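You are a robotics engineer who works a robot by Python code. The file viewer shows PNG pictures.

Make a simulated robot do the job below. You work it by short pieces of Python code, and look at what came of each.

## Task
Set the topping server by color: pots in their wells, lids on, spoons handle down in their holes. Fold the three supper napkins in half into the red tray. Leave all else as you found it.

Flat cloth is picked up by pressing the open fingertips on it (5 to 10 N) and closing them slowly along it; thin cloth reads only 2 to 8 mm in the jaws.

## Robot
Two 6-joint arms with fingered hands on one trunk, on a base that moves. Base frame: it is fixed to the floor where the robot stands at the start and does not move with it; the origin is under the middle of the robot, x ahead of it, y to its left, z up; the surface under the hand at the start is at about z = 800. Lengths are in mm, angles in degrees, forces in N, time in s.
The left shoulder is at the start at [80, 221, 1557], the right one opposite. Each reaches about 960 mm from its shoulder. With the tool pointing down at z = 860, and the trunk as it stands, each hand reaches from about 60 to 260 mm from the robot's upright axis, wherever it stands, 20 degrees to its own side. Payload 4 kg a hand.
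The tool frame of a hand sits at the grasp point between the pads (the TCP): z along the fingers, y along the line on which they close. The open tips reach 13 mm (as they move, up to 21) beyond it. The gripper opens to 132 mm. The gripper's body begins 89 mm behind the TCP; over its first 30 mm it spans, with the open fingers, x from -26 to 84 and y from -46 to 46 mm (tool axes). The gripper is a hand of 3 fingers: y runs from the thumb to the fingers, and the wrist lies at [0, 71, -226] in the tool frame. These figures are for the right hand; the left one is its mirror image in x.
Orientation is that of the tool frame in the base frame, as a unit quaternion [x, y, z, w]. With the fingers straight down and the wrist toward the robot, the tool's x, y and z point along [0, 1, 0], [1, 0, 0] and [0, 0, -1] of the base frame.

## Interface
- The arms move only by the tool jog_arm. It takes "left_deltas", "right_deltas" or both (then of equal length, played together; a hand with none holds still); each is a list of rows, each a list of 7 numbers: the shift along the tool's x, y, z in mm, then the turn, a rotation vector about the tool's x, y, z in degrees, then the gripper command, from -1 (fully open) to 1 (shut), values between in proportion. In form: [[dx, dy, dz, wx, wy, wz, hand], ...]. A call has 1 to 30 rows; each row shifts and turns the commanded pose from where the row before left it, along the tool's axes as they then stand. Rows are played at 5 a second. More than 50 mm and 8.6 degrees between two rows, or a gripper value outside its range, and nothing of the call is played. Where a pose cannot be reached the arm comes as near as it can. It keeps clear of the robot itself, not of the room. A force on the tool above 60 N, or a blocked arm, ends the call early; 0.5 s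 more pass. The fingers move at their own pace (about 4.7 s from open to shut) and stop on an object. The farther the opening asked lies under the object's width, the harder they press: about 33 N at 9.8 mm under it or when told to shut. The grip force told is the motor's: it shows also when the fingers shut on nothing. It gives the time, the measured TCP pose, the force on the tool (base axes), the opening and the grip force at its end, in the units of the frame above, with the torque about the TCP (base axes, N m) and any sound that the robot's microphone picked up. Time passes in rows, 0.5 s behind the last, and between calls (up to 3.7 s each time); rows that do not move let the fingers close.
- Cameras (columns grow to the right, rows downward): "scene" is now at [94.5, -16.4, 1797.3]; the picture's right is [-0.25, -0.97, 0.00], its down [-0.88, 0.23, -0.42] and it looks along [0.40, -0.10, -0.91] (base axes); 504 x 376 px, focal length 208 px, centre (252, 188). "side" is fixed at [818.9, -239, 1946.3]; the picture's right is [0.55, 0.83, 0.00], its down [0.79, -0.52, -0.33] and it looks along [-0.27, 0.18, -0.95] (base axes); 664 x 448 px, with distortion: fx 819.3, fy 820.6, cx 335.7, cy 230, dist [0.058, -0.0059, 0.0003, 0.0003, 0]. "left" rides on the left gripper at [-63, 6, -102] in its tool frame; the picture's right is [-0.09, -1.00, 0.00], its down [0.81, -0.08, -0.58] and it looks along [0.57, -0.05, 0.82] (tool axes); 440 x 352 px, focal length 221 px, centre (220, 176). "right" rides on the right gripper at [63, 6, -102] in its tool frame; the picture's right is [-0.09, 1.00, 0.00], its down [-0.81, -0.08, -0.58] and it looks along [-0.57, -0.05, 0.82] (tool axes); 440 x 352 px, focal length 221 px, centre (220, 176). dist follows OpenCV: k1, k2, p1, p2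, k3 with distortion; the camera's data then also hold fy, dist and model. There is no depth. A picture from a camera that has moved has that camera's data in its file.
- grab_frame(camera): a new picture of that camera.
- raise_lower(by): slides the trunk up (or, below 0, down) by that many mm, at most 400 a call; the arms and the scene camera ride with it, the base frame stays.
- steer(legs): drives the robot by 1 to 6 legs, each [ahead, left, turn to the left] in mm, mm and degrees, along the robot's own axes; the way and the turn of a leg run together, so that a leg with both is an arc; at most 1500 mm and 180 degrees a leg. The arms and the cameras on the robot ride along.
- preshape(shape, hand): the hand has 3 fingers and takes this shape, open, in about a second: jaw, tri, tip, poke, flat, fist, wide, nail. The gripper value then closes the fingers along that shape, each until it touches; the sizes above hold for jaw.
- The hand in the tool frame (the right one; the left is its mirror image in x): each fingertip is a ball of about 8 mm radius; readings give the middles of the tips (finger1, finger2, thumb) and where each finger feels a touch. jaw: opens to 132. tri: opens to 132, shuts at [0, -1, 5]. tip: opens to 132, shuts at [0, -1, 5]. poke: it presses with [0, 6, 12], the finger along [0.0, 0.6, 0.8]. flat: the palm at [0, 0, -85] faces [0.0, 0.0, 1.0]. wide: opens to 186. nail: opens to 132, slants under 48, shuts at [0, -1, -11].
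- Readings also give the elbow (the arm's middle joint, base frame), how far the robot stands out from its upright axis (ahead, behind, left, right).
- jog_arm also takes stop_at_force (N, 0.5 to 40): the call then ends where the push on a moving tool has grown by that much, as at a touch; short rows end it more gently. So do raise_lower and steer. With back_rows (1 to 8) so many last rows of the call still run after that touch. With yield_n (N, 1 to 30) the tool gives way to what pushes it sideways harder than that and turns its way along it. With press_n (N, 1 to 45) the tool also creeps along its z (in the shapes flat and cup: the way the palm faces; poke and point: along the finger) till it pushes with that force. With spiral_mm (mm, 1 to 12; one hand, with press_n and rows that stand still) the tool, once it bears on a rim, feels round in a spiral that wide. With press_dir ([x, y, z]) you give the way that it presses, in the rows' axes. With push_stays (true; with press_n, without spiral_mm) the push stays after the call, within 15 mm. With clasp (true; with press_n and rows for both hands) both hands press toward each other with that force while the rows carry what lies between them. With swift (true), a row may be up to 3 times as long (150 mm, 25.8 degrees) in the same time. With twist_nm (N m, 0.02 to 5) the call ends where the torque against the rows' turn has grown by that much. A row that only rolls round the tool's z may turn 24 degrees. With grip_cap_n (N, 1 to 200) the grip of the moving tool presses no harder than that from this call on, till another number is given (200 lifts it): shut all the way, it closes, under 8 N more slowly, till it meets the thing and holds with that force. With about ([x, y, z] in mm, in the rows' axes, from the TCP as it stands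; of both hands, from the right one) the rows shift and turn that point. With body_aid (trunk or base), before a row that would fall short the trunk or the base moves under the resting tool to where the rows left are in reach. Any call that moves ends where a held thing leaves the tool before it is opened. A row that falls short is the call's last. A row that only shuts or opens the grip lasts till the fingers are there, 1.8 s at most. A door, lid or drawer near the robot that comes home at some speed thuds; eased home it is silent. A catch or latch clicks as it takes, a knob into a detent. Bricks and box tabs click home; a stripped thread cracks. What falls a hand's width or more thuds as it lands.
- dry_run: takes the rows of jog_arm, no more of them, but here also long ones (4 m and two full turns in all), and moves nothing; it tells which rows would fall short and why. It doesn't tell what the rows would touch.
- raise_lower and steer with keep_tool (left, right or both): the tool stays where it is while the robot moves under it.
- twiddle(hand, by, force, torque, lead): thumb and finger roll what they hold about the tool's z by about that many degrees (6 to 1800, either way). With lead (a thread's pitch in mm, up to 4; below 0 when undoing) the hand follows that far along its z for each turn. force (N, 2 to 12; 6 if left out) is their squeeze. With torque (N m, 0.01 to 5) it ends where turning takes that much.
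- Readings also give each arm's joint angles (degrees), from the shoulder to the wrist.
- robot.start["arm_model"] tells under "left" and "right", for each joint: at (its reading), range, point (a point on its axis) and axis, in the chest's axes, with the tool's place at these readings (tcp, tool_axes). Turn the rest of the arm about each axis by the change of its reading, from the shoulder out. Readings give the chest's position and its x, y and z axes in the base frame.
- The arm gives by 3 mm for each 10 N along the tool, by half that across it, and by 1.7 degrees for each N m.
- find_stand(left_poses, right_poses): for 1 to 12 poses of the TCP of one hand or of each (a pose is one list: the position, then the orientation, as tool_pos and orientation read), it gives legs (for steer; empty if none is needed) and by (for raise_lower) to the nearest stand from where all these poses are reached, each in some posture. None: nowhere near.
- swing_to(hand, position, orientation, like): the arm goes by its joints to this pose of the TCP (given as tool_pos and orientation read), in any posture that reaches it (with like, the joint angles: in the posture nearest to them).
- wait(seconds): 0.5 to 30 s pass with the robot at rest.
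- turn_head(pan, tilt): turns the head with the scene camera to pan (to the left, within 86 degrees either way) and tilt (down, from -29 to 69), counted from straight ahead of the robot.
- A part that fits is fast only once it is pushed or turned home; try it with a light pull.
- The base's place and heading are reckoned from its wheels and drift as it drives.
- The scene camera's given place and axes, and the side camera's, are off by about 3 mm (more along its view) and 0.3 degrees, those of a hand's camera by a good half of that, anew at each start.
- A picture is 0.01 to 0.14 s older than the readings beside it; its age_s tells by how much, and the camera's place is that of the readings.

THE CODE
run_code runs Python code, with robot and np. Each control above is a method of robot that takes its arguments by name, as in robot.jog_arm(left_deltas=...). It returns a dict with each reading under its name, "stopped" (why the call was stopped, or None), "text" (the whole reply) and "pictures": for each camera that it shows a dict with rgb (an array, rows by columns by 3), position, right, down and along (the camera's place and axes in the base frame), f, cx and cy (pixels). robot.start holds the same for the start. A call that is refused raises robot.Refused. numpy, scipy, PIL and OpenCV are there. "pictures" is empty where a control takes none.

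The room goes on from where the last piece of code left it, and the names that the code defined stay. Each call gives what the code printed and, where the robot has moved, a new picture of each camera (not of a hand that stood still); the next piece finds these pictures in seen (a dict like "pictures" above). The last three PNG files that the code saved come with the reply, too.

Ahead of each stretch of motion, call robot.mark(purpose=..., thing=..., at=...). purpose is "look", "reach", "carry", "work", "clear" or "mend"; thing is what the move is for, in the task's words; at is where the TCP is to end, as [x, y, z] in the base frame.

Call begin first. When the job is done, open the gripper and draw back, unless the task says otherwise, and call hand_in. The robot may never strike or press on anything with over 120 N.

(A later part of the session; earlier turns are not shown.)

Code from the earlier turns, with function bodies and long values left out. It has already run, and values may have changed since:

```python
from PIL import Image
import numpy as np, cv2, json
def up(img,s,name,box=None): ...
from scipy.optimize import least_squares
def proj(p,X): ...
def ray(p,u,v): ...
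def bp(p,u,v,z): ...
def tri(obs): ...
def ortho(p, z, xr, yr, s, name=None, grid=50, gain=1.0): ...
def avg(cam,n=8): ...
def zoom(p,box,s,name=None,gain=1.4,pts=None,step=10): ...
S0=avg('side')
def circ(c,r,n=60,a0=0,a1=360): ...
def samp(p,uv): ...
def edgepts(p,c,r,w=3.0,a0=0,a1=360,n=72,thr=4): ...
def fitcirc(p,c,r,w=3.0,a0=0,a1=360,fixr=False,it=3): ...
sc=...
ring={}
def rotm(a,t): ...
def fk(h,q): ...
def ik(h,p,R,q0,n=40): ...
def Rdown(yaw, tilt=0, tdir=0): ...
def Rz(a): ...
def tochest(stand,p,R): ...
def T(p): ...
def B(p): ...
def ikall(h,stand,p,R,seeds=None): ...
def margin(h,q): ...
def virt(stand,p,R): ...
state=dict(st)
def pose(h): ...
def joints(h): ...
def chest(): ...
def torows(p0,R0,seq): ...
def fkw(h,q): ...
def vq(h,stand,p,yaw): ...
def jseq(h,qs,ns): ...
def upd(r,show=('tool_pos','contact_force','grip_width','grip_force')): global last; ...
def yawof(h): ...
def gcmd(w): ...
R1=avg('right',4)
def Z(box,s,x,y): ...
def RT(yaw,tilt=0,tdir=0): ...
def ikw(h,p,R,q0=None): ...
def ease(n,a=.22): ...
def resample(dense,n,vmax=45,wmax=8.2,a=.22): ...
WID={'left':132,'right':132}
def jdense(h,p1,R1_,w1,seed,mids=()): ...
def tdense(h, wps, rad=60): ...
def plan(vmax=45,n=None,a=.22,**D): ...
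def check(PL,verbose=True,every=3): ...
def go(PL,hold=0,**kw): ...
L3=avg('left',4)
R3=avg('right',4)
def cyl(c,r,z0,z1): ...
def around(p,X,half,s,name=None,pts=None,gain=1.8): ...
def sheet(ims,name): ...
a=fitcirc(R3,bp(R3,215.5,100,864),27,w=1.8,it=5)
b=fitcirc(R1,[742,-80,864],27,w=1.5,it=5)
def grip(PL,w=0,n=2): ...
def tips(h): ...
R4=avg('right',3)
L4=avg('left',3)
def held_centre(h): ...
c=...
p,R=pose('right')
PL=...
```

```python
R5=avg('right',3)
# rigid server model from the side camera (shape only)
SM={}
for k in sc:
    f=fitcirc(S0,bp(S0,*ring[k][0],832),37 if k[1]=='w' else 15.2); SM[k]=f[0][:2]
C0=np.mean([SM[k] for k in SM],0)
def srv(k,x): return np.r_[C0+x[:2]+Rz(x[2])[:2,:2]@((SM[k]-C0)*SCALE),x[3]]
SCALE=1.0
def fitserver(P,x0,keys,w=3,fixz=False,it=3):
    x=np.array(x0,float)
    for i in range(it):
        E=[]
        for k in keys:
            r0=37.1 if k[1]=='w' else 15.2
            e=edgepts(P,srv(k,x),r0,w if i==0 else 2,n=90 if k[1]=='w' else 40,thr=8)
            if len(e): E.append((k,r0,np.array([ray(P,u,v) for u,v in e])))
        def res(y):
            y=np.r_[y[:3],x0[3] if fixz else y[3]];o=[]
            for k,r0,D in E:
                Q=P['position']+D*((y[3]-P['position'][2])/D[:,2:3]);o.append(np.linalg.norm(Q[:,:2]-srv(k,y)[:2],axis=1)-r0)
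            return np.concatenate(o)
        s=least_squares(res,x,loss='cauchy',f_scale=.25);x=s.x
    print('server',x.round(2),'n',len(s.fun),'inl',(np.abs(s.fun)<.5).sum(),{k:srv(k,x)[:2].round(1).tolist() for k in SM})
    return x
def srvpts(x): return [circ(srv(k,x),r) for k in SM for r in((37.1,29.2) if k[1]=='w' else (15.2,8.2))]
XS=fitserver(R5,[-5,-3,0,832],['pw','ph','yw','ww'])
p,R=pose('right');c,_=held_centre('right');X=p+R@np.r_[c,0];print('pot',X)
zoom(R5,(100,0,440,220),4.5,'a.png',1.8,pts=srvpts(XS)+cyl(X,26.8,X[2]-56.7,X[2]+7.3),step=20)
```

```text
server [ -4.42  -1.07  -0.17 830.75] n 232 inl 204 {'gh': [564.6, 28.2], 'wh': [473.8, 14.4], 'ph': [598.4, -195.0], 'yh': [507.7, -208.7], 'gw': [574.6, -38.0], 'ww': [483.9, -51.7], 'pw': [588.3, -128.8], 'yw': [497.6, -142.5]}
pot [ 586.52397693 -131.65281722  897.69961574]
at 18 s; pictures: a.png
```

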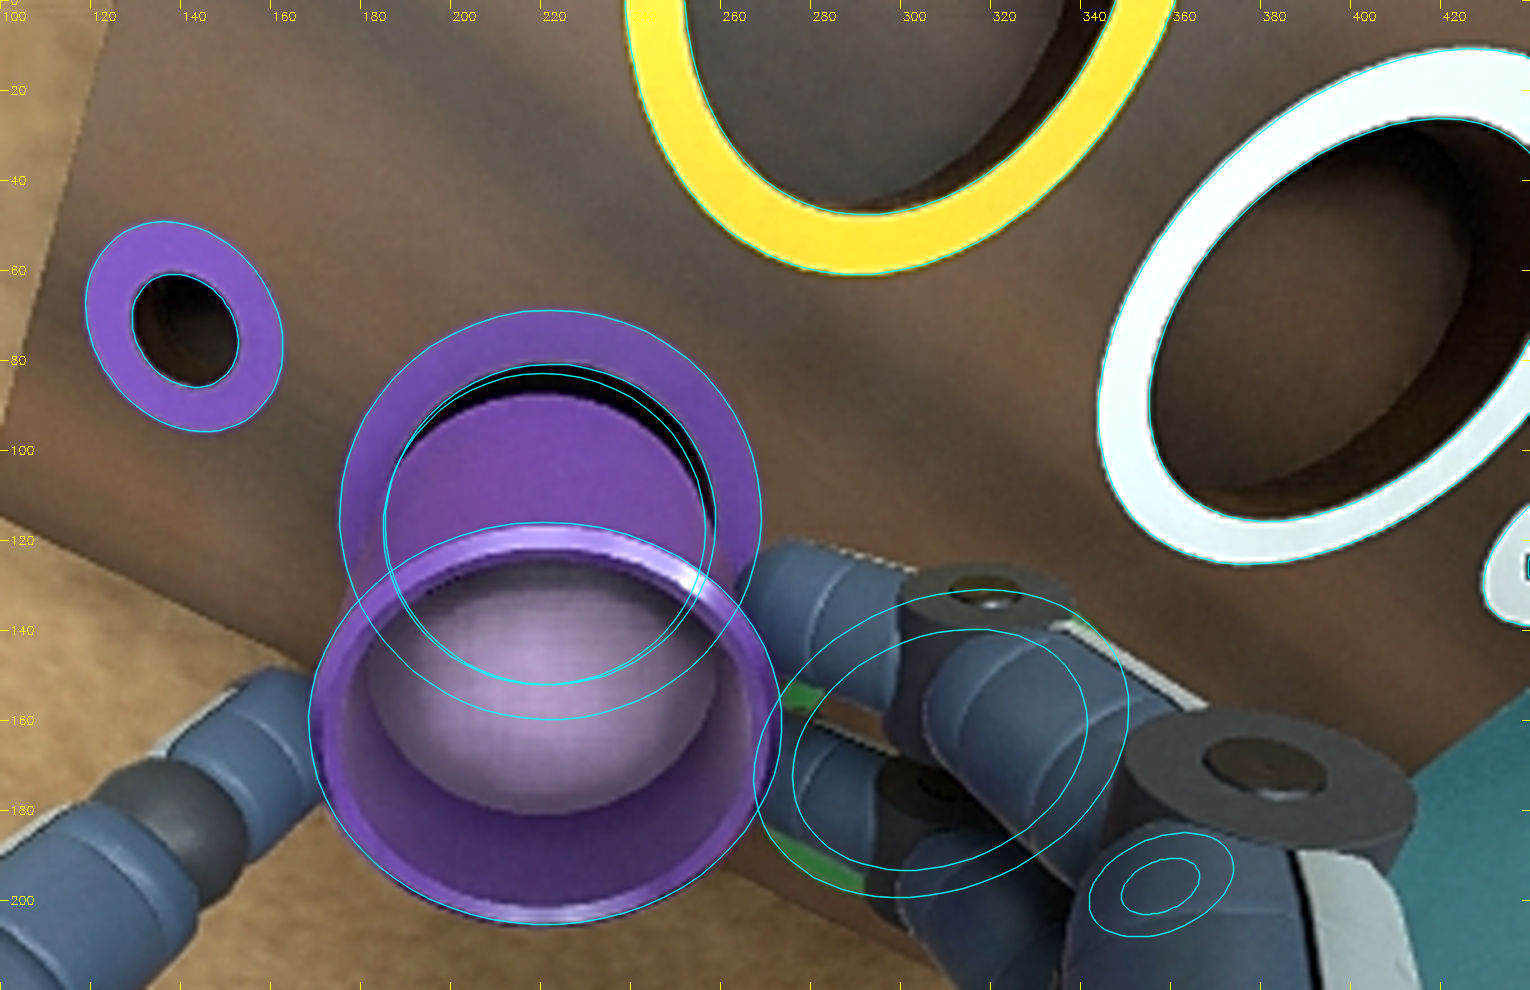

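```python
def lower(h,xy,zs,w=0,R=None,**kw):
    p,R0_=pose(h);R=R0_ if R is None else R
    seq=[(np.array([xy[0],xy[1],z]),R,gcmd(w)) for z in zs]
    return go({h:seq},**kw)
def zs(z0,zfast,zend,f=5,s=1.5):
    n=max(1,int(np.ceil((z0-zfast)/f)));return list(np.linspace(z0,zfast,n+1)[1:])+list(np.arange(zfast-s,zend-.01,-s))
p,R=pose('right')
r=lower('right',p[:2]+[1.5,2.6],[p[2]-1]+zs(p[2]-1,867,853),R=RT(125),stop_at_force=4)
```

```text
t 19.6 stopped: stopped in row 6 (right hand): the force on the tool changed by as much as was asked; the commanded pose now lies on the row's line, as far along as the tool got
  left T [850.3 516.  855.4] yaw -140.4 F [0.5, 0.5, -1.0] w 47.9 gf 13.8 q [11, 23, 84, -25, -74, -142]
  right T [ 560.3 -223.4  882. ] yaw 124.9 F [-0.8, -0.2, -1.0] w 48.4 gf 14.0 q [21, 2, 116, -16, -81, -158]
   left_touch : [[-9.3, 26.6, 5.0], [8.5, 25.8, 4.9], [0.1, -27.3, 4.0]]
   right_touch : [[9.1, 28.0, 4.8], [-9.7, 26.8, 5.3], [1.3, -26.9, 2.4]]
   right joints allow a turn about the tool's z of : [70.0, -10.0]
   stopped in row 6 (right hand) : the force on the tool changed by as much as was asked; the commanded pose now lies on the row's line, as far along as the tool got
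at 20 s; pictures: scene, right, side
```

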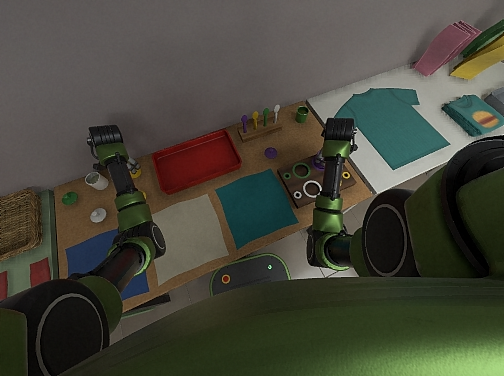

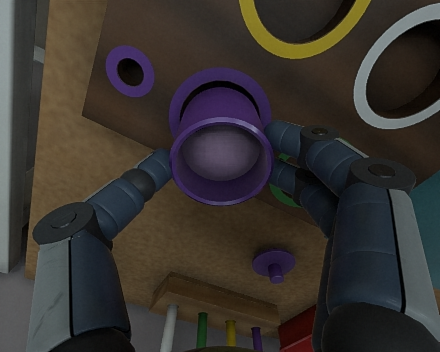

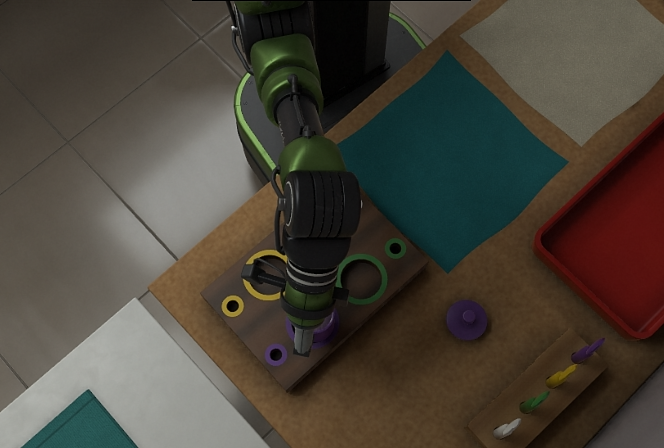

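```python
R6=avg('right',3)
XS6=fitserver(R6,XS,['pw','ph','yw','ww'])
p,R=pose('right');c,_=held_centre('right');X=p+R@np.r_[c,0];print('pot',X,state['right_ft_torque'],state['right_fingertips'])
sheet([zoom(R5,(160,55,290,215),6,None,2.2),zoom(R6,(160,55,290,215),6,None,2.2,pts=srvpts(XS6)+cyl(X,26.8,X[2]-56.7,X[2]+7.3)+[circ([X[0],X[1],XS6[3]],26.8)])],'a.png')
```

```text
server [ -4.59  -1.29  -0.14 830.78] n 224 inl 192 {'gh': [564.4, 28.0], 'wh': [473.6, 14.2], 'ph': [598.3, -195.2], 'yh': [507.6, -208.9], 'gw': [574.4, -38.2], 'ww': [483.7, -52.0], 'pw': [588.2, -129.0], 'yw': [497.5, -142.8]}
pot [ 588.19104842 -128.32856481  882.        ] [0.04, 0.02, 0.03] [[11.8, 32.0, 4.3], [-11.7, 31.1, 4.7], [0.4, -32.5, 2.7]]
at 20 s; pictures: a.png
```

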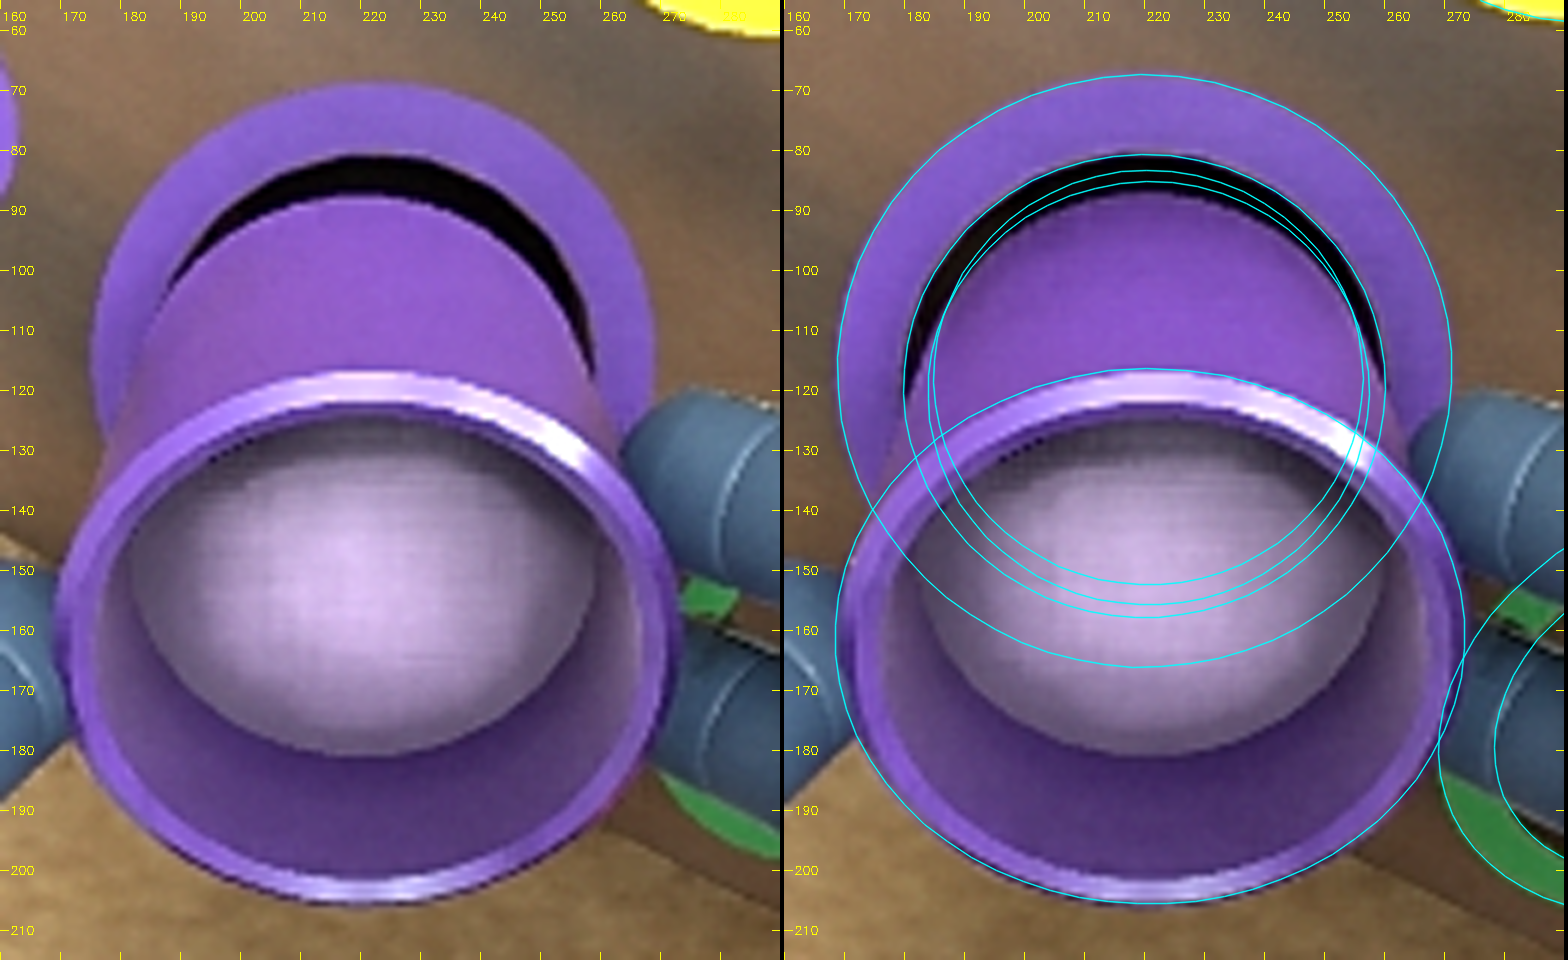

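```python
XS1=fitserver(R1,[-5,-2,0,832],['pw','ph','gw','yw'])
def gam(p,g=.45):
    q=dict(p);q['rgb']=(255*(p['rgb']/255.)**g).astype(np.uint8);return q
a=zoom(gam(R5),(330,0,440,140),6,None,1.5,pts=[circ(np.r_[srv('ww',XS)[:2],z],29.2) for z in(825,805)])
b=zoom(gam(R1),(10,0,180,190),4.5,None,1.3,pts=[circ(np.r_[srv(k,XS1)[:2],z],29.2) for z in(825,805) for k in('gw','pw')])
sheet([a,b],'a.png')
a=zoom(gam(R5),(330,0,440,140),6,None,1.5)
b=zoom(gam(R1),(10,0,180,190),4.5,None,1.3)
sheet([a,b],'b.png')
```

```text
server [ -5.29  -1.7   -0.21 831.38] n 274 inl 249 {'gh': [563.8, 27.6], 'wh': [473.1, 13.8], 'ph': [597.4, -195.6], 'yh': [506.7, -209.3], 'gw': [573.8, -38.6], 'ww': [483.1, -52.3], 'pw': [587.4, -129.4], 'yw': [496.7, -143.1]}
at 20 s; pictures: a.png, b.png
```

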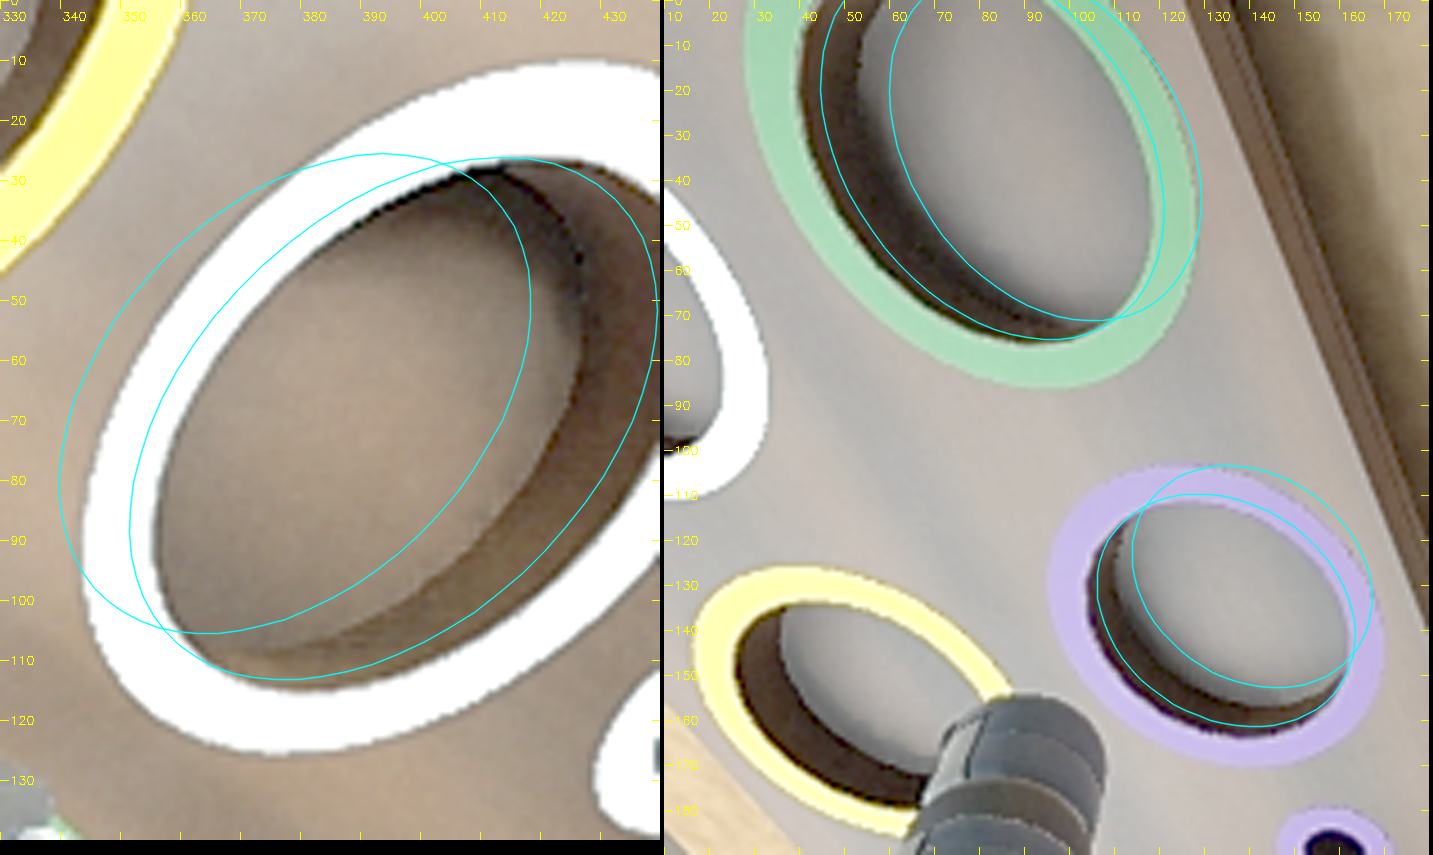

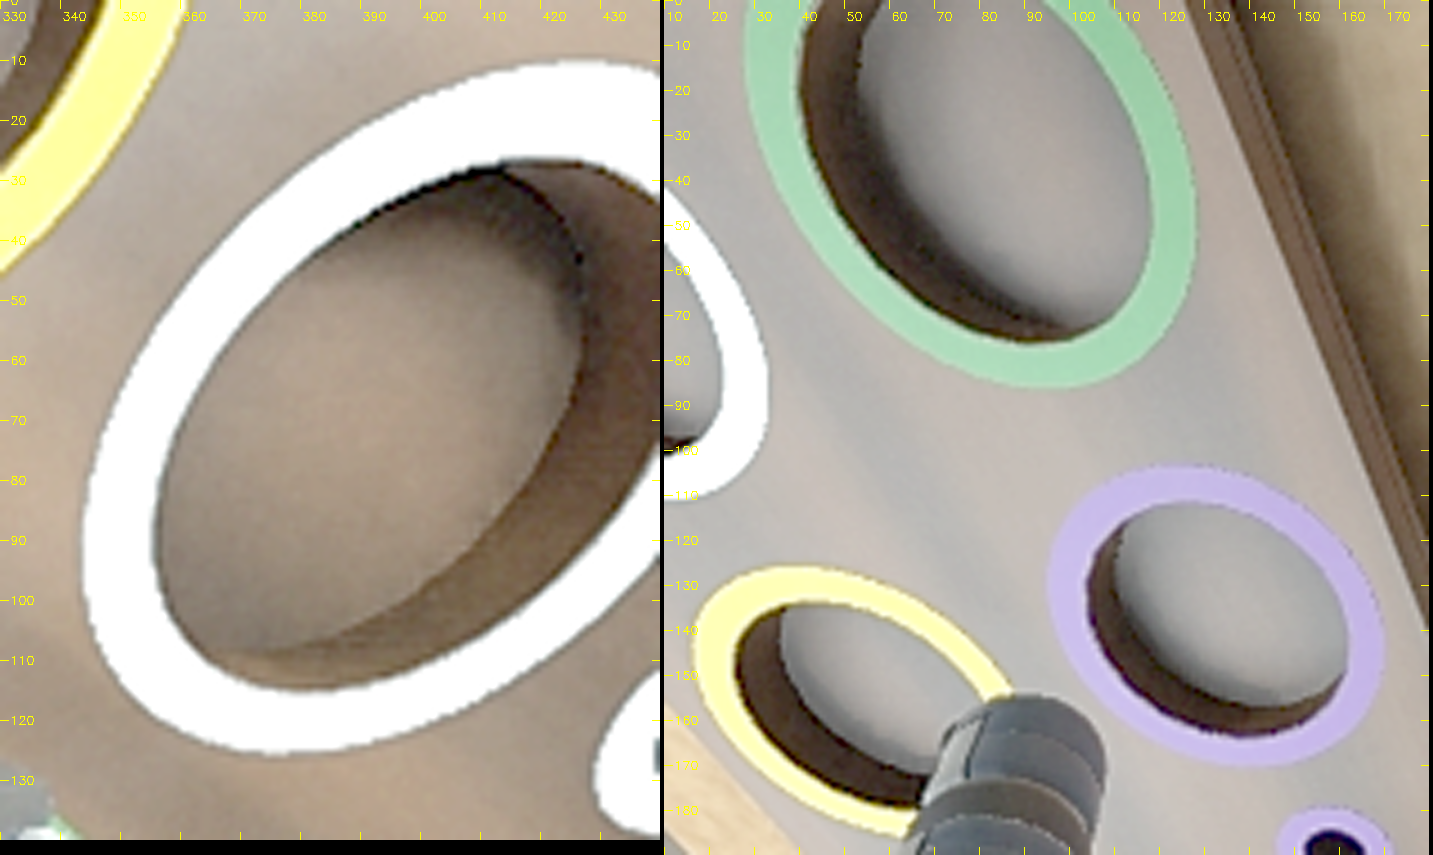

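```python
p,R=pose('right')
robot.mark(purpose='carry',thing='purple pot',at=[587.8,-129,872])
r=lower('right',p[:2]+[-.5,-.9],[878.5,875.5,873.5,872.3],R=RT(125),hold=2)
```

```text
t 20.8 stopped: None
  left T [850.1 516.1 855.4] yaw -140.2 F [0.6, 0.5, -1.0] w 47.9 gf 14.2 q [11, 23, 84, -25, -74, -142]
  right T [ 559.4 -224.8  872.5] yaw 125.4 F [0.0, 0.0, -1.4] w 48.4 gf 14.4 q [22, 1, 116, -15, -79, -159]
   left_mean force : [0.61, 0.54, -0.91]
   left_touch : [[-8.8, 26.9, 4.7], [8.8, 26.0, 5.3], [-0.3, -26.7, 3.7]]
   right_mean force : [0.03, -0.02, -1.24]
   right_touch : [[8.5, 26.5, 4.7], [-10.3, 27.1, 4.7], [0.6, -27.7, 3.8]]
   right joints allow a turn about the tool's z of : [70.0, -10.0]
at 21 s; pictures: scene, right, side
```

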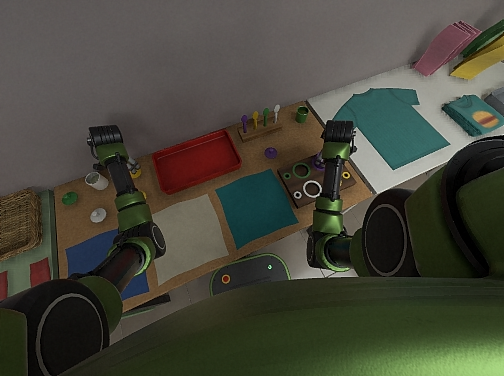

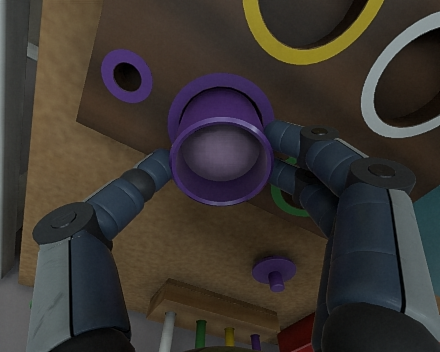

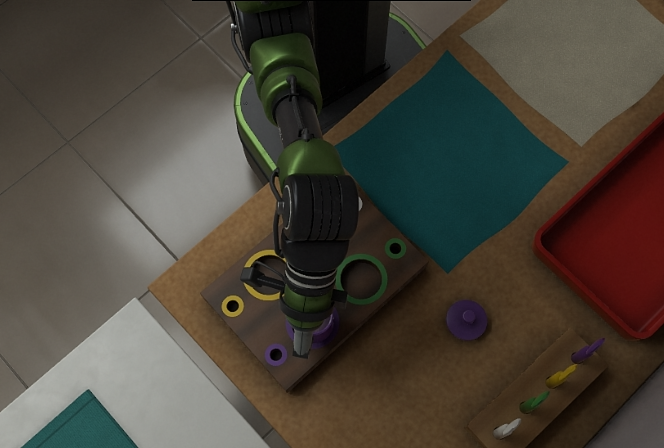

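```python
r=upd(robot.jog_arm(right_deltas=[[0,0,0,0,0,0,1]]*4,press_n=3))
```

```text
t 21.8 stopped: None
  left T [850.1 516.3 855.4] yaw -140.2 F [0.7, 0.5, -0.8] w 47.9 gf 14.3 q [11, 23, 84, -25, -74, -142]
  right T [ 559.3 -225.3  870.3] yaw 125.4 F [0.0, 0.1, 2.2] w 48.4 gf 14.3 q [22, 1, 115, -15, -79, -159]
   left_mean force : [0.62, 0.53, -0.9]
   left_touch : [[-9.2, 27.2, 4.8], [9.4, 26.3, 5.0], [-0.2, -27.1, 4.1]]
   right_mean force : [0.04, 0.13, -0.47]
   right_touch : [[9.1, 26.6, 5.3], [-9.1, 26.9, 5.8], [1.8, -26.8, 3.1]]
   right joints allow a turn about the tool's z of : [70.0, -10.0]
at 22 s; pictures: scene, side
```

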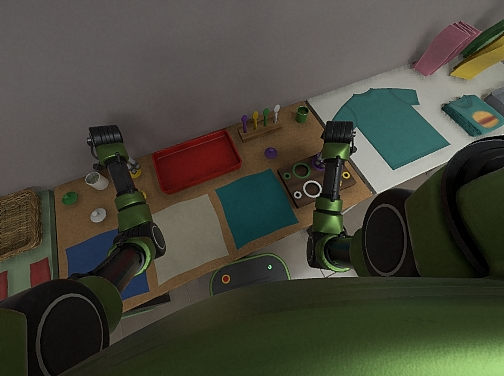

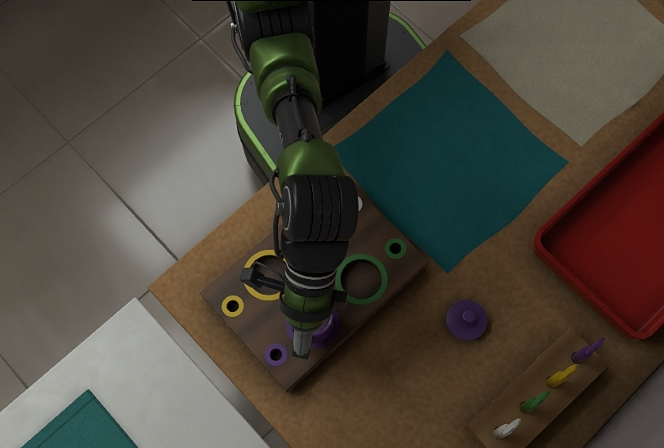

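```python
g3=fitcirc(R3,bp(R3,107,145,864),27,w=1.8,it=5);print(g3,T(g3[0]))
g3b=fitcirc(R3,[g3[0][0],g3[0][1],802],26.5,w=3,a0=80,a1=200,fixr=True);print(g3b)
sheet([around(R3,g3[0],50,7,pts=cyl(g3[0],26.8,800,864)),around(R4,g3[0],70,5,pts=cyl(g3[0],26.8,800,864))],'a.png')
G=g3[0][:2]
p,R=pose('right');WID['right']=74
PL=plan(vmax=36,right=tdense('right',[([p[0],p[1],928],RT(125),76),([G[0],G[1],928],RT(125),78),([G[0],G[1],857],RT(125),76)],rad=35))
check(PL)
```

```text
(array([ 853.87220765, -139.76548992,  864.        ]), np.float64(25.62502462475847), np.float64(0.3779189426446621), 68) [ 819.09390447 -278.77825388  864.        ]
(array([ 853.01164691, -141.93280546,  802.        ]), 26.5, np.float64(0.9409448948422003), 71)
r 0 [ 559. -225.  877.] tilt 0 q [22, 2, 115, -15, -80, -159] e 0.1 zmin 864 umax 590 elb [243.  -1. 981.]
r 3 [ 606. -235.  928.] tilt 0 q [19, 12, 112, -16, -87, -159] e 0.0 zmin 915 umax 637 elb [298. -29. 995.]
r 6 [ 713. -257.  928.] tilt 0 q [16, 26, 90, -19, -81, -153] e 0.0 zmin 915 umax 744 elb [ 380.  -60. 1036.]
r 9 [ 815. -278.  913.] tilt 0 q [14, 43, 59, -21, -68, -146] e 0.0 zmin 900 umax 846 elb [ 459.  -85. 1105.]
r 12 [ 819. -279.  857.] tilt 0 q [14, 44, 48, -23, -59, -142] e 0.1 zmin 844 umax 850 elb [ 463.  -86. 1110.]
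right rows 13 max 36.3 0.2 margin 11.9
every row is in reach
at 22 s; pictures: scene, side, a.png
```

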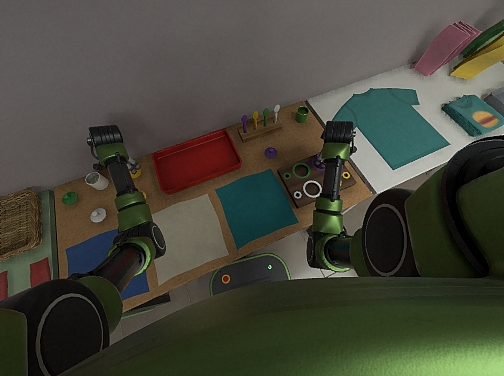

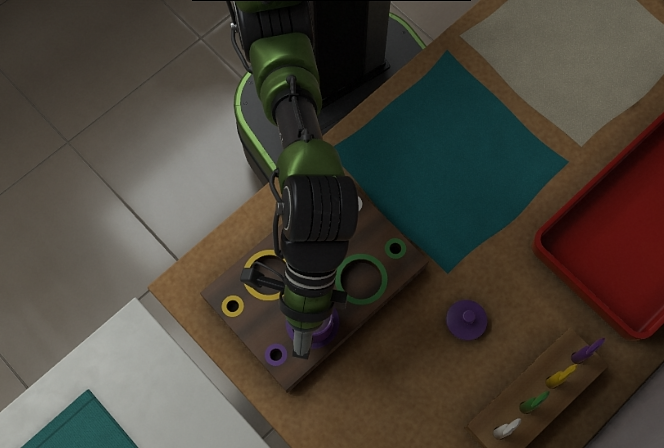

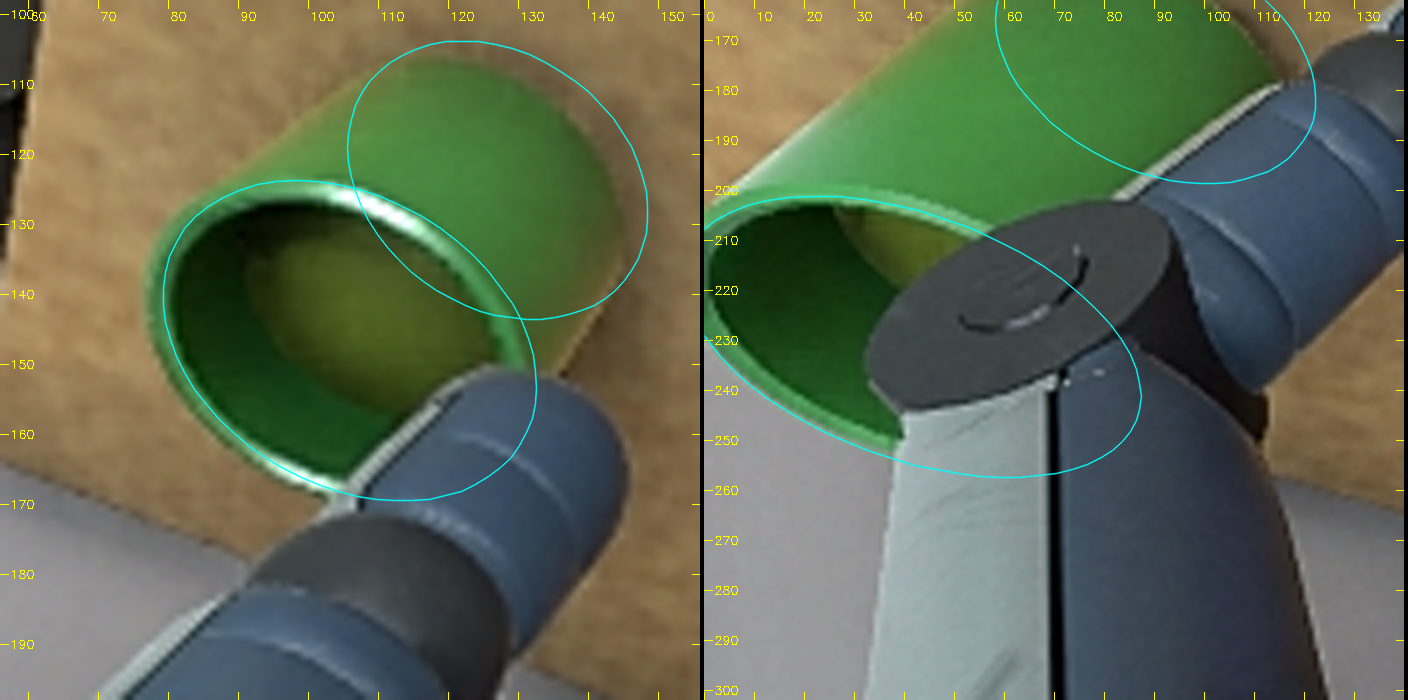

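```python
uv=proj(R3,g3[0]);G=bp(R3,uv[0]-2.2,uv[1],864)[:2];print(G)
def release(h,w,n=1):
    WID[h]=w;p,R=pose(h);return [(p,R,gcmd(w))]*n
robot.mark(purpose='clear',thing='purple pot',at=[p[0],p[1],928])
pre=release('right',72,2)
r=go({'right':pre})
robot.mark(purpose='reach',thing='green pot',at=[G[0],G[1],857])
p,R=pose('right')
PL=plan(vmax=36,right=tdense('right',[([p[0],p[1],930],RT(125),76),([G[0],G[1],930],RT(125),78),([G[0],G[1],857],RT(125),76)],rad=35))
r=go(grip(PL,0,3),grip_cap_n=14)
print(state['right_fingertips'],held_centre('right'))
```

```text
[ 855.32575126 -141.55380572]
t 23.2 stopped: None
  left T [850.2 516.2 855.4] yaw -140.2 F [0.4, 0.5, -0.8] w 47.9 gf 13.8 q [11, 23, 84, -25, -74, -142]
  right T [ 559.3 -225.   868.8] yaw 125.4 F [0.1, -0.3, -0.2] w 71.0 gf 0.1 q [22, 1, 115, -15, -79, -159]
   left_mean force : [0.6, 0.48, -0.93]
   left_touch : [[-9.5, 25.4, 4.5], [9.2, 25.4, 5.1], [-0.2, -27.0, 4.4]]
   right_mean force : [-0.04, -0.21, 1.15]
   right joints allow a turn about the tool's z of : [70.0, -10.0]
t 28.9 stopped: None
  left T [850.2 515.9 855.5] yaw -140.2 F [0.1, 0.4, -1.0] w 47.0 gf 14.2 q [11, 23, 84, -25, -74, -142]
  right T [ 820.1 -282.   856.4] yaw 124.9 F [-0.3, -0.4, -0.2] w 49.1 gf 14.0 q [14, 43, 50, -23, -60, -142]
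   left_mean force : [0.25, 0.36, -0.98]
   left_touch : [[-8.5, 26.7, 4.1], [8.3, 24.5, 5.4], [0.8, -27.6, 3.8]]
   right_mean force : [-0.23, -0.28, 0.06]
   right_touch : [[9.0, 25.7, 5.3], [-10.1, 25.0, 4.8], [-0.3, -28.2, 3.4]]
   right joints allow a turn about the tool's z of : [40.0, -20.0]
[[11.9, 30.0, 5.1], [-12.3, 31.2, 4.9], [-0.5, -33.8, 3.2]] (array([-1.73986811, -0.45400683]), np.float64(33.369035552601815))
at 29 s; pictures: scene, right, side
```

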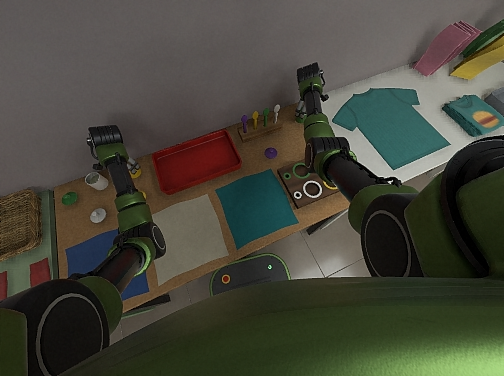

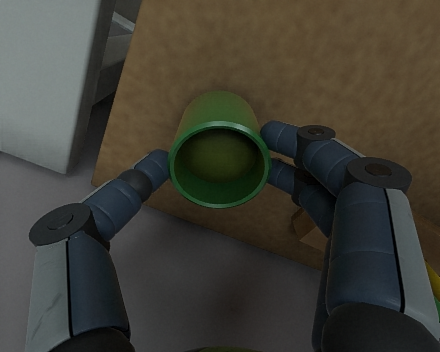

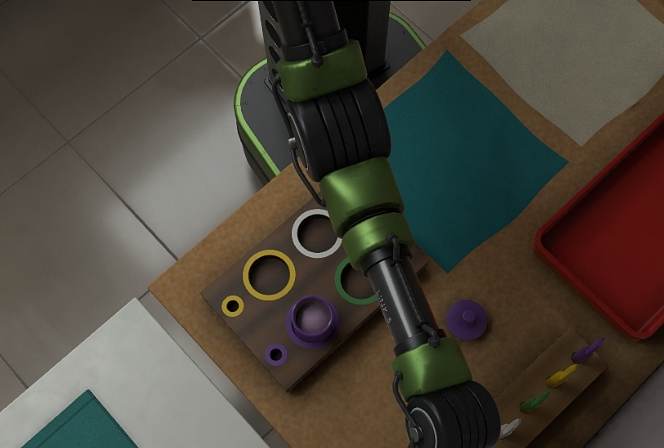

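```python
def over(h,xy,R,off=None):
    c=held_centre(h)[0] if off is None else np.array(off); return np.array(xy[:2])-(R@np.r_[c,0])[:2]
tg=over('right',srv('gw',XS6),RT(125));p,R=pose('right');WID['right']=0
robot.mark(purpose='carry',thing='green pot',at=[tg[0],tg[1],870])
PL=plan(vmax=34,right=tdense('right',[([p[0],p[1],928],RT(125),0),([tg[0]+10,tg[1]-3,928],RT(125),0),([tg[0],tg[1],895],RT(125),0)],rad=35))
check(PL,False);r=go(PL)
R7=avg('right',3);XS7=fitserver(R7,XS6,['gw','gh','ww','yw'])
p,R=pose('right');c,_=held_centre('right');X=p+R@np.r_[c,0];print('pot',X,c)
zoom(R7,(100,0,400,220),5,'a.png',2.0,pts=srvpts(XS7)+cyl(X,26.8,X[2]-56.4,X[2]+7.6),step=20)
```

```text
right rows 15 max 32.2 0.1 margin 20.5
every row is in reach
t 33.2 stopped: None
  left T [850.2 516.2 855.4] yaw -140.4 F [0.2, 0.1, -0.9] w 47.0 gf 13.8 q [11, 23, 84, -25, -74, -142]
  right T [ 559.5 -132.5  894.4] yaw 124.9 F [0.0, -0.1, -1.3] w 49.1 gf 14.1 q [8, -3, 124, -23, -88, -148]
   left_touch : [[-9.0, 25.7, 5.2], [9.1, 25.2, 4.2], [0.6, -27.9, 3.6]]
   right_touch : [[9.2, 24.9, 4.6], [-10.4, 26.3, 4.9], [-1.3, -27.8, 2.4]]
   right joints allow a turn about the tool's z of : [50.0, -20.0]
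server [ -4.61  -1.24  -0.22 830.99] n 154 inl 107 {'gh': [564.5, 28.1], 'wh': [473.8, 14.3], 'ph': [598.1, -195.2], 'yh': [507.4, -208.8], 'gw': [574.5, -38.2], 'ww': [483.8, -51.8], 'pw': [588.1, -129.0], 'yw': [497.4, -142.7]}
pot [575.80800984 -37.91282248 894.40576167] [-1.77679047 -1.19860783]
at 33 s; pictures: scene, right, side, a.png
```

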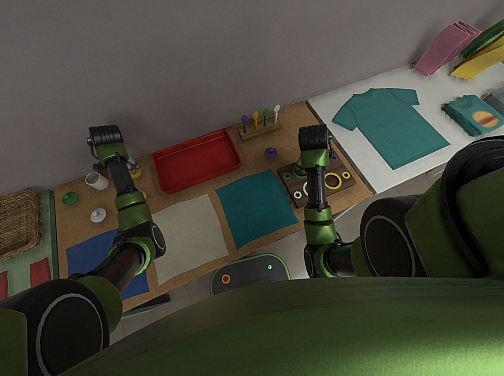

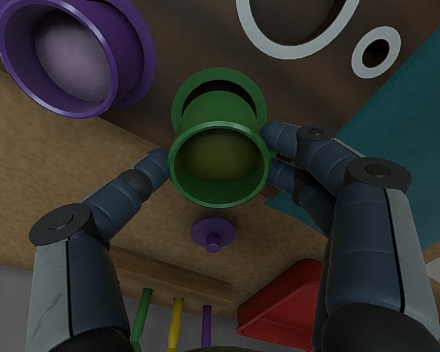

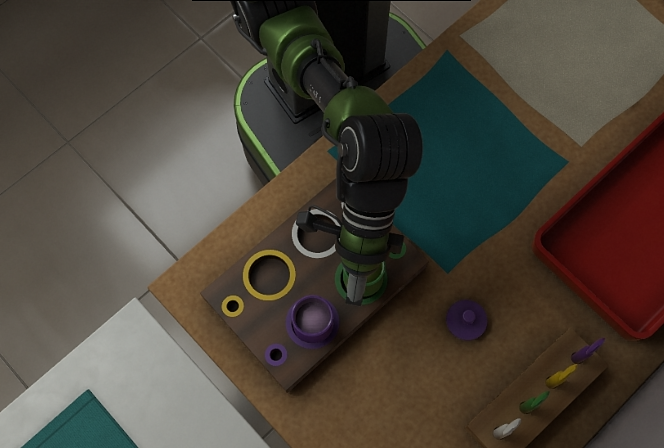

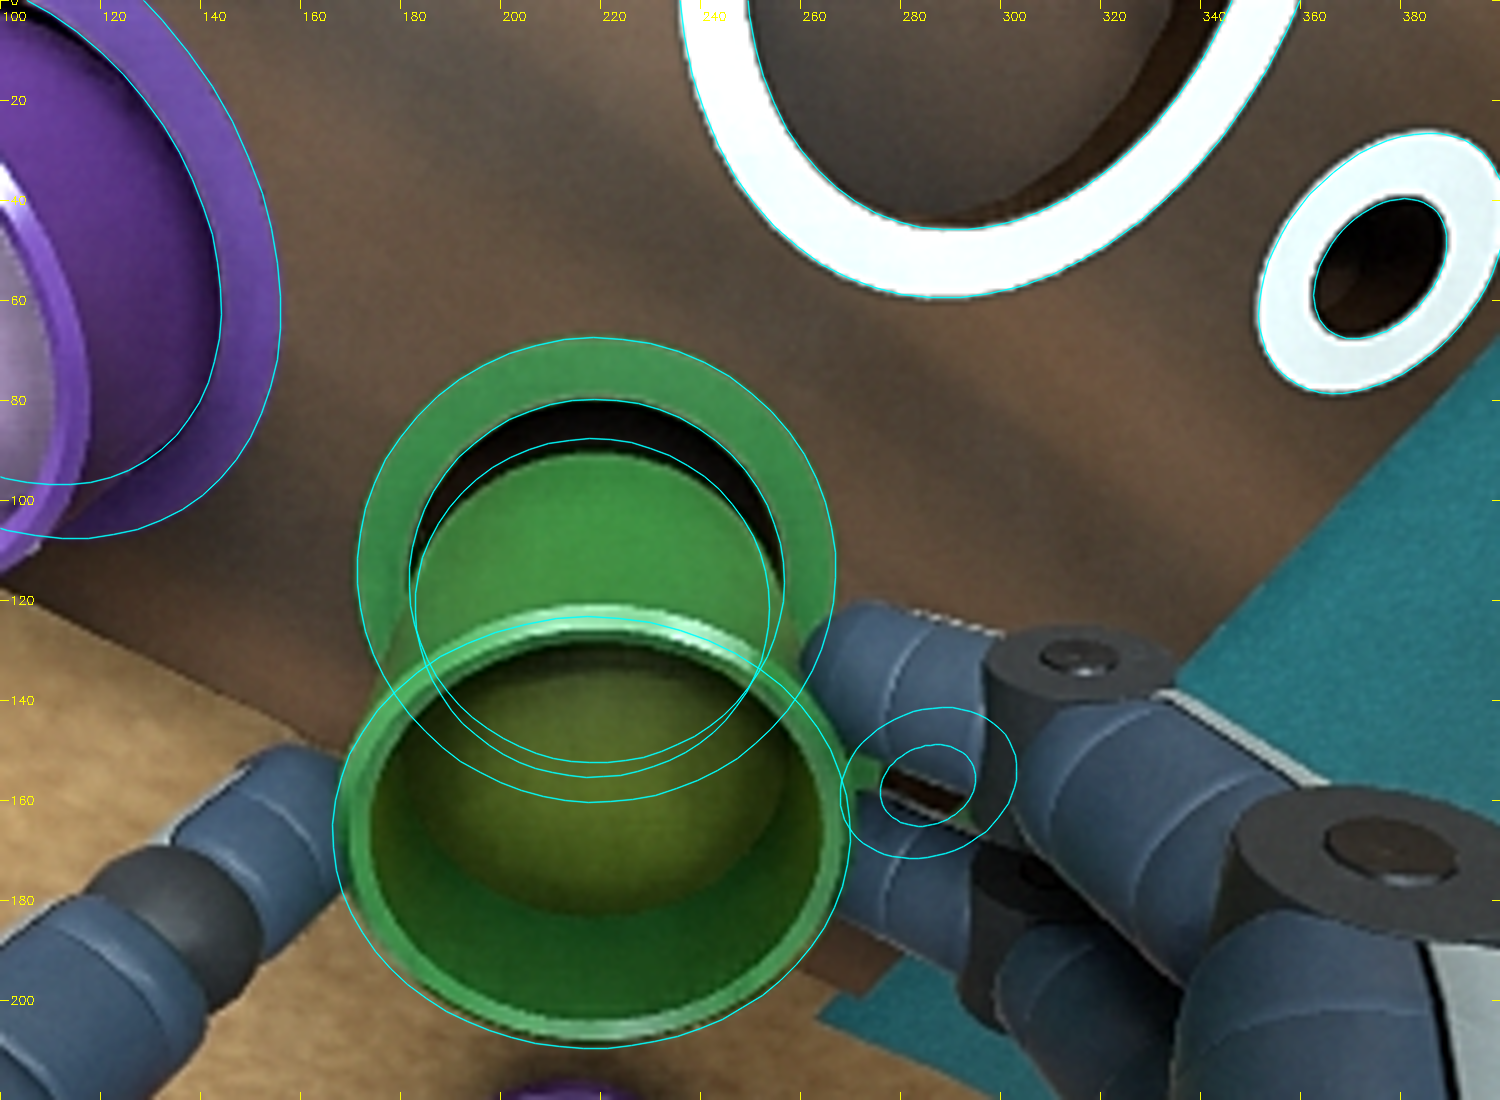

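```python
def seat(h,d=(0,0),n=9,press=3,g=1,**kw):
    rows=[[float(d[0]),float(d[1]),0,0,0,0,g]]+[[0,0,0,0,0,0,g]]*n
    return upd(robot.jog_arm(**{h+'_deltas':rows},press_n=press,**kw))
r=seat('right',(1.8,.4),10)
```

```text
t 35.7 stopped: None
  left T [850.2 516.3 855.4] yaw -140.2 F [0.5, 0.5, -1.0] w 47.0 gf 13.9 q [11, 23, 84, -25, -74, -142]
  right T [ 557.6 -133.4  884. ] yaw 124.9 F [-0.3, -0.3, -1.1] w 49.1 gf 13.4 q [8, -4, 123, -23, -86, -148]
   left_mean force : [0.23, 0.29, -1.06]
   left_touch : [[-8.8, 26.0, 5.0], [9.0, 24.9, 4.9], [-0.4, -27.7, 3.9]]
   right_mean force : [0.0, -0.15, -1.26]
   right_touch : [[9.0, 25.0, 4.9], [-9.8, 26.5, 5.5], [-0.9, -28.5, 3.4]]
   right joints allow a turn about the tool's z of : [50.0, -20.0]
at 36 s; pictures: scene, right, side
```

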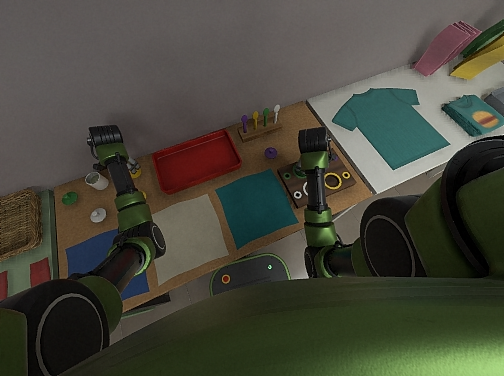

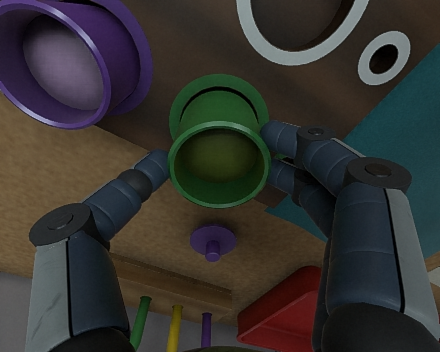

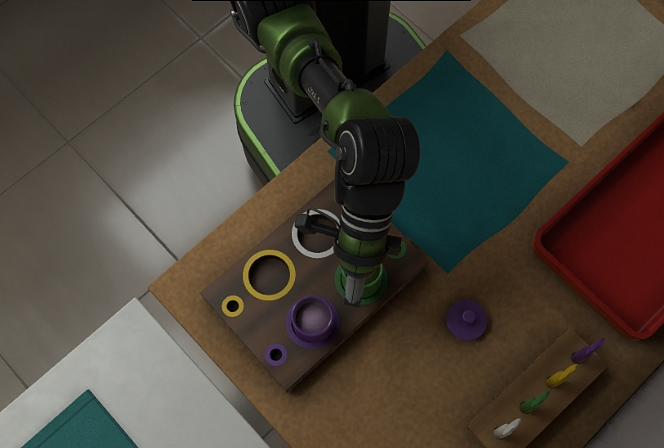

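```python
def sink(h,dz,d=(0,0),press=3,g=1,nstill=4,step=4,**kw):
    n=int(np.ceil(dz/step));e=np.diff(np.r_[0,ease(n,.3)]) if n>2 else np.ones(n)/n
    rows=[[float(d[0]) if i==0 else 0,float(d[1]) if i==0 else 0,float(dz*e[i]),0,0,0,g] for i in range(n)]+[[0,0,0,0,0,0,g]]*nstill
    return upd(robot.jog_arm(**{h+'_deltas':rows},press_n=press,**kw))
r=sink('right',9,nstill=5)
```

```text
t 37.5 stopped: None
  left T [850.1 516.4 855.3] yaw -140.2 F [0.4, 0.1, -1.2] w 47.0 gf 13.6 q [11, 23, 84, -25, -74, -142]
  right T [ 557.2 -133.4  870. ] yaw 124.9 F [0.6, 0.6, 2.0] w 49.1 gf 13.9 q [8, -5, 122, -23, -83, -147]
   left_mean force : [0.31, 0.26, -1.1]
   left_touch : [[-8.7, 26.5, 5.0], [9.7, 24.5, 4.8], [-0.3, -28.4, 3.9]]
   right_mean force : [0.43, -0.35, 0.73]
   right_touch : [[8.4, 25.7, 5.0], [-10.1, 26.7, 4.6], [-1.4, -29.2, 3.2]]
   right joints allow a turn about the tool's z of : [50.0, -20.0]
at 38 s; pictures: scene, right, side
```

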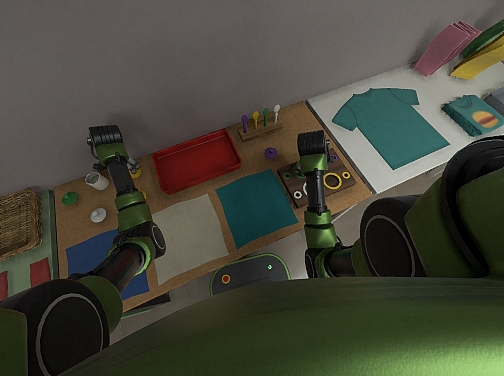

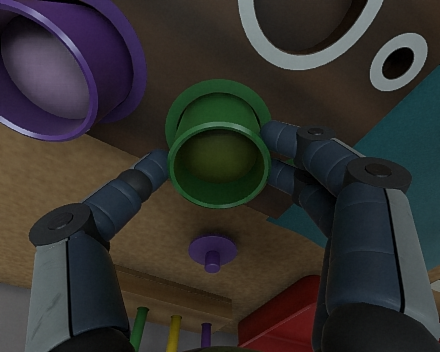

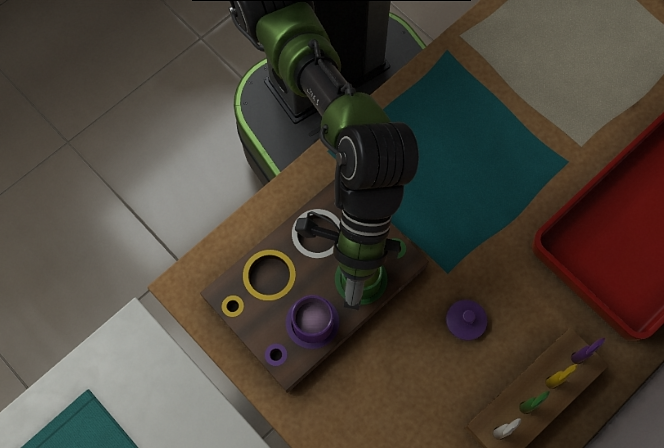

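```python
R8=avg('right',3)
p,R=pose('right')
robot.mark(purpose='clear',thing='green pot',at=[p[0],p[1],935])
r=go({'right':release('right',72,2)})
p,R=pose('right');pl,Rl=pose('left')
tg=over('left',srv('yw',XS7),RT(135))
PL=plan(vmax=44,a=.18,right=tdense('right',[([p[0],p[1],945],RT(125),72),(B([450,-310,960]),RT(95),60),(B([270,-430,960]),RT(62),50)],rad=50),
  left=tdense('left',[([pl[0],pl[1],950],RT(-140),0),(B([690,130,955]),RT(180),0),(np.r_[tg,950]+B([12,20,0]),RT(135),0),([tg[0],tg[1],895],RT(135),0)],rad=50))
check(PL)
```

```text
t 38.9 stopped: None
  left T [850.1 516.3 855.4] yaw -140.2 F [0.1, 0.5, -1.1] w 47.0 gf 13.8 q [11, 23, 84, -25, -74, -142]
  right T [ 557.1 -133.1  869.1] yaw 124.9 F [0.1, -0.3, 0.2] w 71.5 gf 0.1 q [8, -5, 121, -23, -83, -147]
   left_mean force : [0.32, 0.23, -1.09]
   left_touch : [[-8.7, 25.7, 4.6], [8.9, 25.4, 4.9], [0.6, -28.2, 3.8]]
   right_mean force : [0.29, 0.0, 0.91]
   right joints allow a turn about the tool's z of : [50.0, -20.0]
r 0 [ 557. -133.  872.] tilt 0 q [8, -4, 121, -23, -84, -147] e 0.0 zmin 859 umax 587 elb [209.  23. 978.]
r 3 [ 557. -133.  908.] tilt 0 q [8, -2, 125, -23, -89, -149] e 0.0 zmin 895 umax 587 elb [224.  18. 979.]
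r 6 [ 534. -171.  948.] tilt 0 q [15, 1, 129, -23, -96, -152] e 0.0 zmin 935 umax 565 elb [240.   8. 981.]
r 9 [ 499. -229.  953.] tilt 0 q [25, 2, 129, -23, -97, -153] e 0.0 zmin 940 umax 541 elb [243.  -4. 982.]
r 12 [ 463. -287.  958.] tilt 0 q [34, 5, 127, -23, -97, -153] e 0.0 zmin 945 umax 517 elb [250. -22. 984.]
code14:50: RuntimeWarning: invalid value encountered in arccos
  print(h[0],i,T(p).round(),'tilt',round(np.degrees(np.arccos(-R[2,2]))),'q',q.round().astype(int).tolist(),'e',round(e,1),'zmin',round(min(k[2] for k in K)),'umax',round(max([T(k)[0] for k in K]+[T(c+M@pts[4])[0]+65])),'elb',T(c+M@pts[2]).round())
Traceback (most recent call last):
  File "code30", line 10, in <module>
    check(PL)
    ~~~~~^^^^
  File "code14", line 50, in check
    print(h[0],i,T(p).round(),'tilt',round(np.degrees(np.arccos(-R[2,2]))),'q',q.round().astype(int).tolist(),'e',round(e,1),'zmin',round(min(k[2] for k in K)),'umax',round(max([T(k)[0] for k in K]+[T(c+M@pts[4])[0]+65])),'elb',T(c+M@pts[2]).round())
                                     ~~~~~^^^^^^^^^^^^^^^^^^^^^^^^^^^^^^^^
ValueError: cannot convert float NaN to integer
at 39 s; pictures: scene, right, side
```

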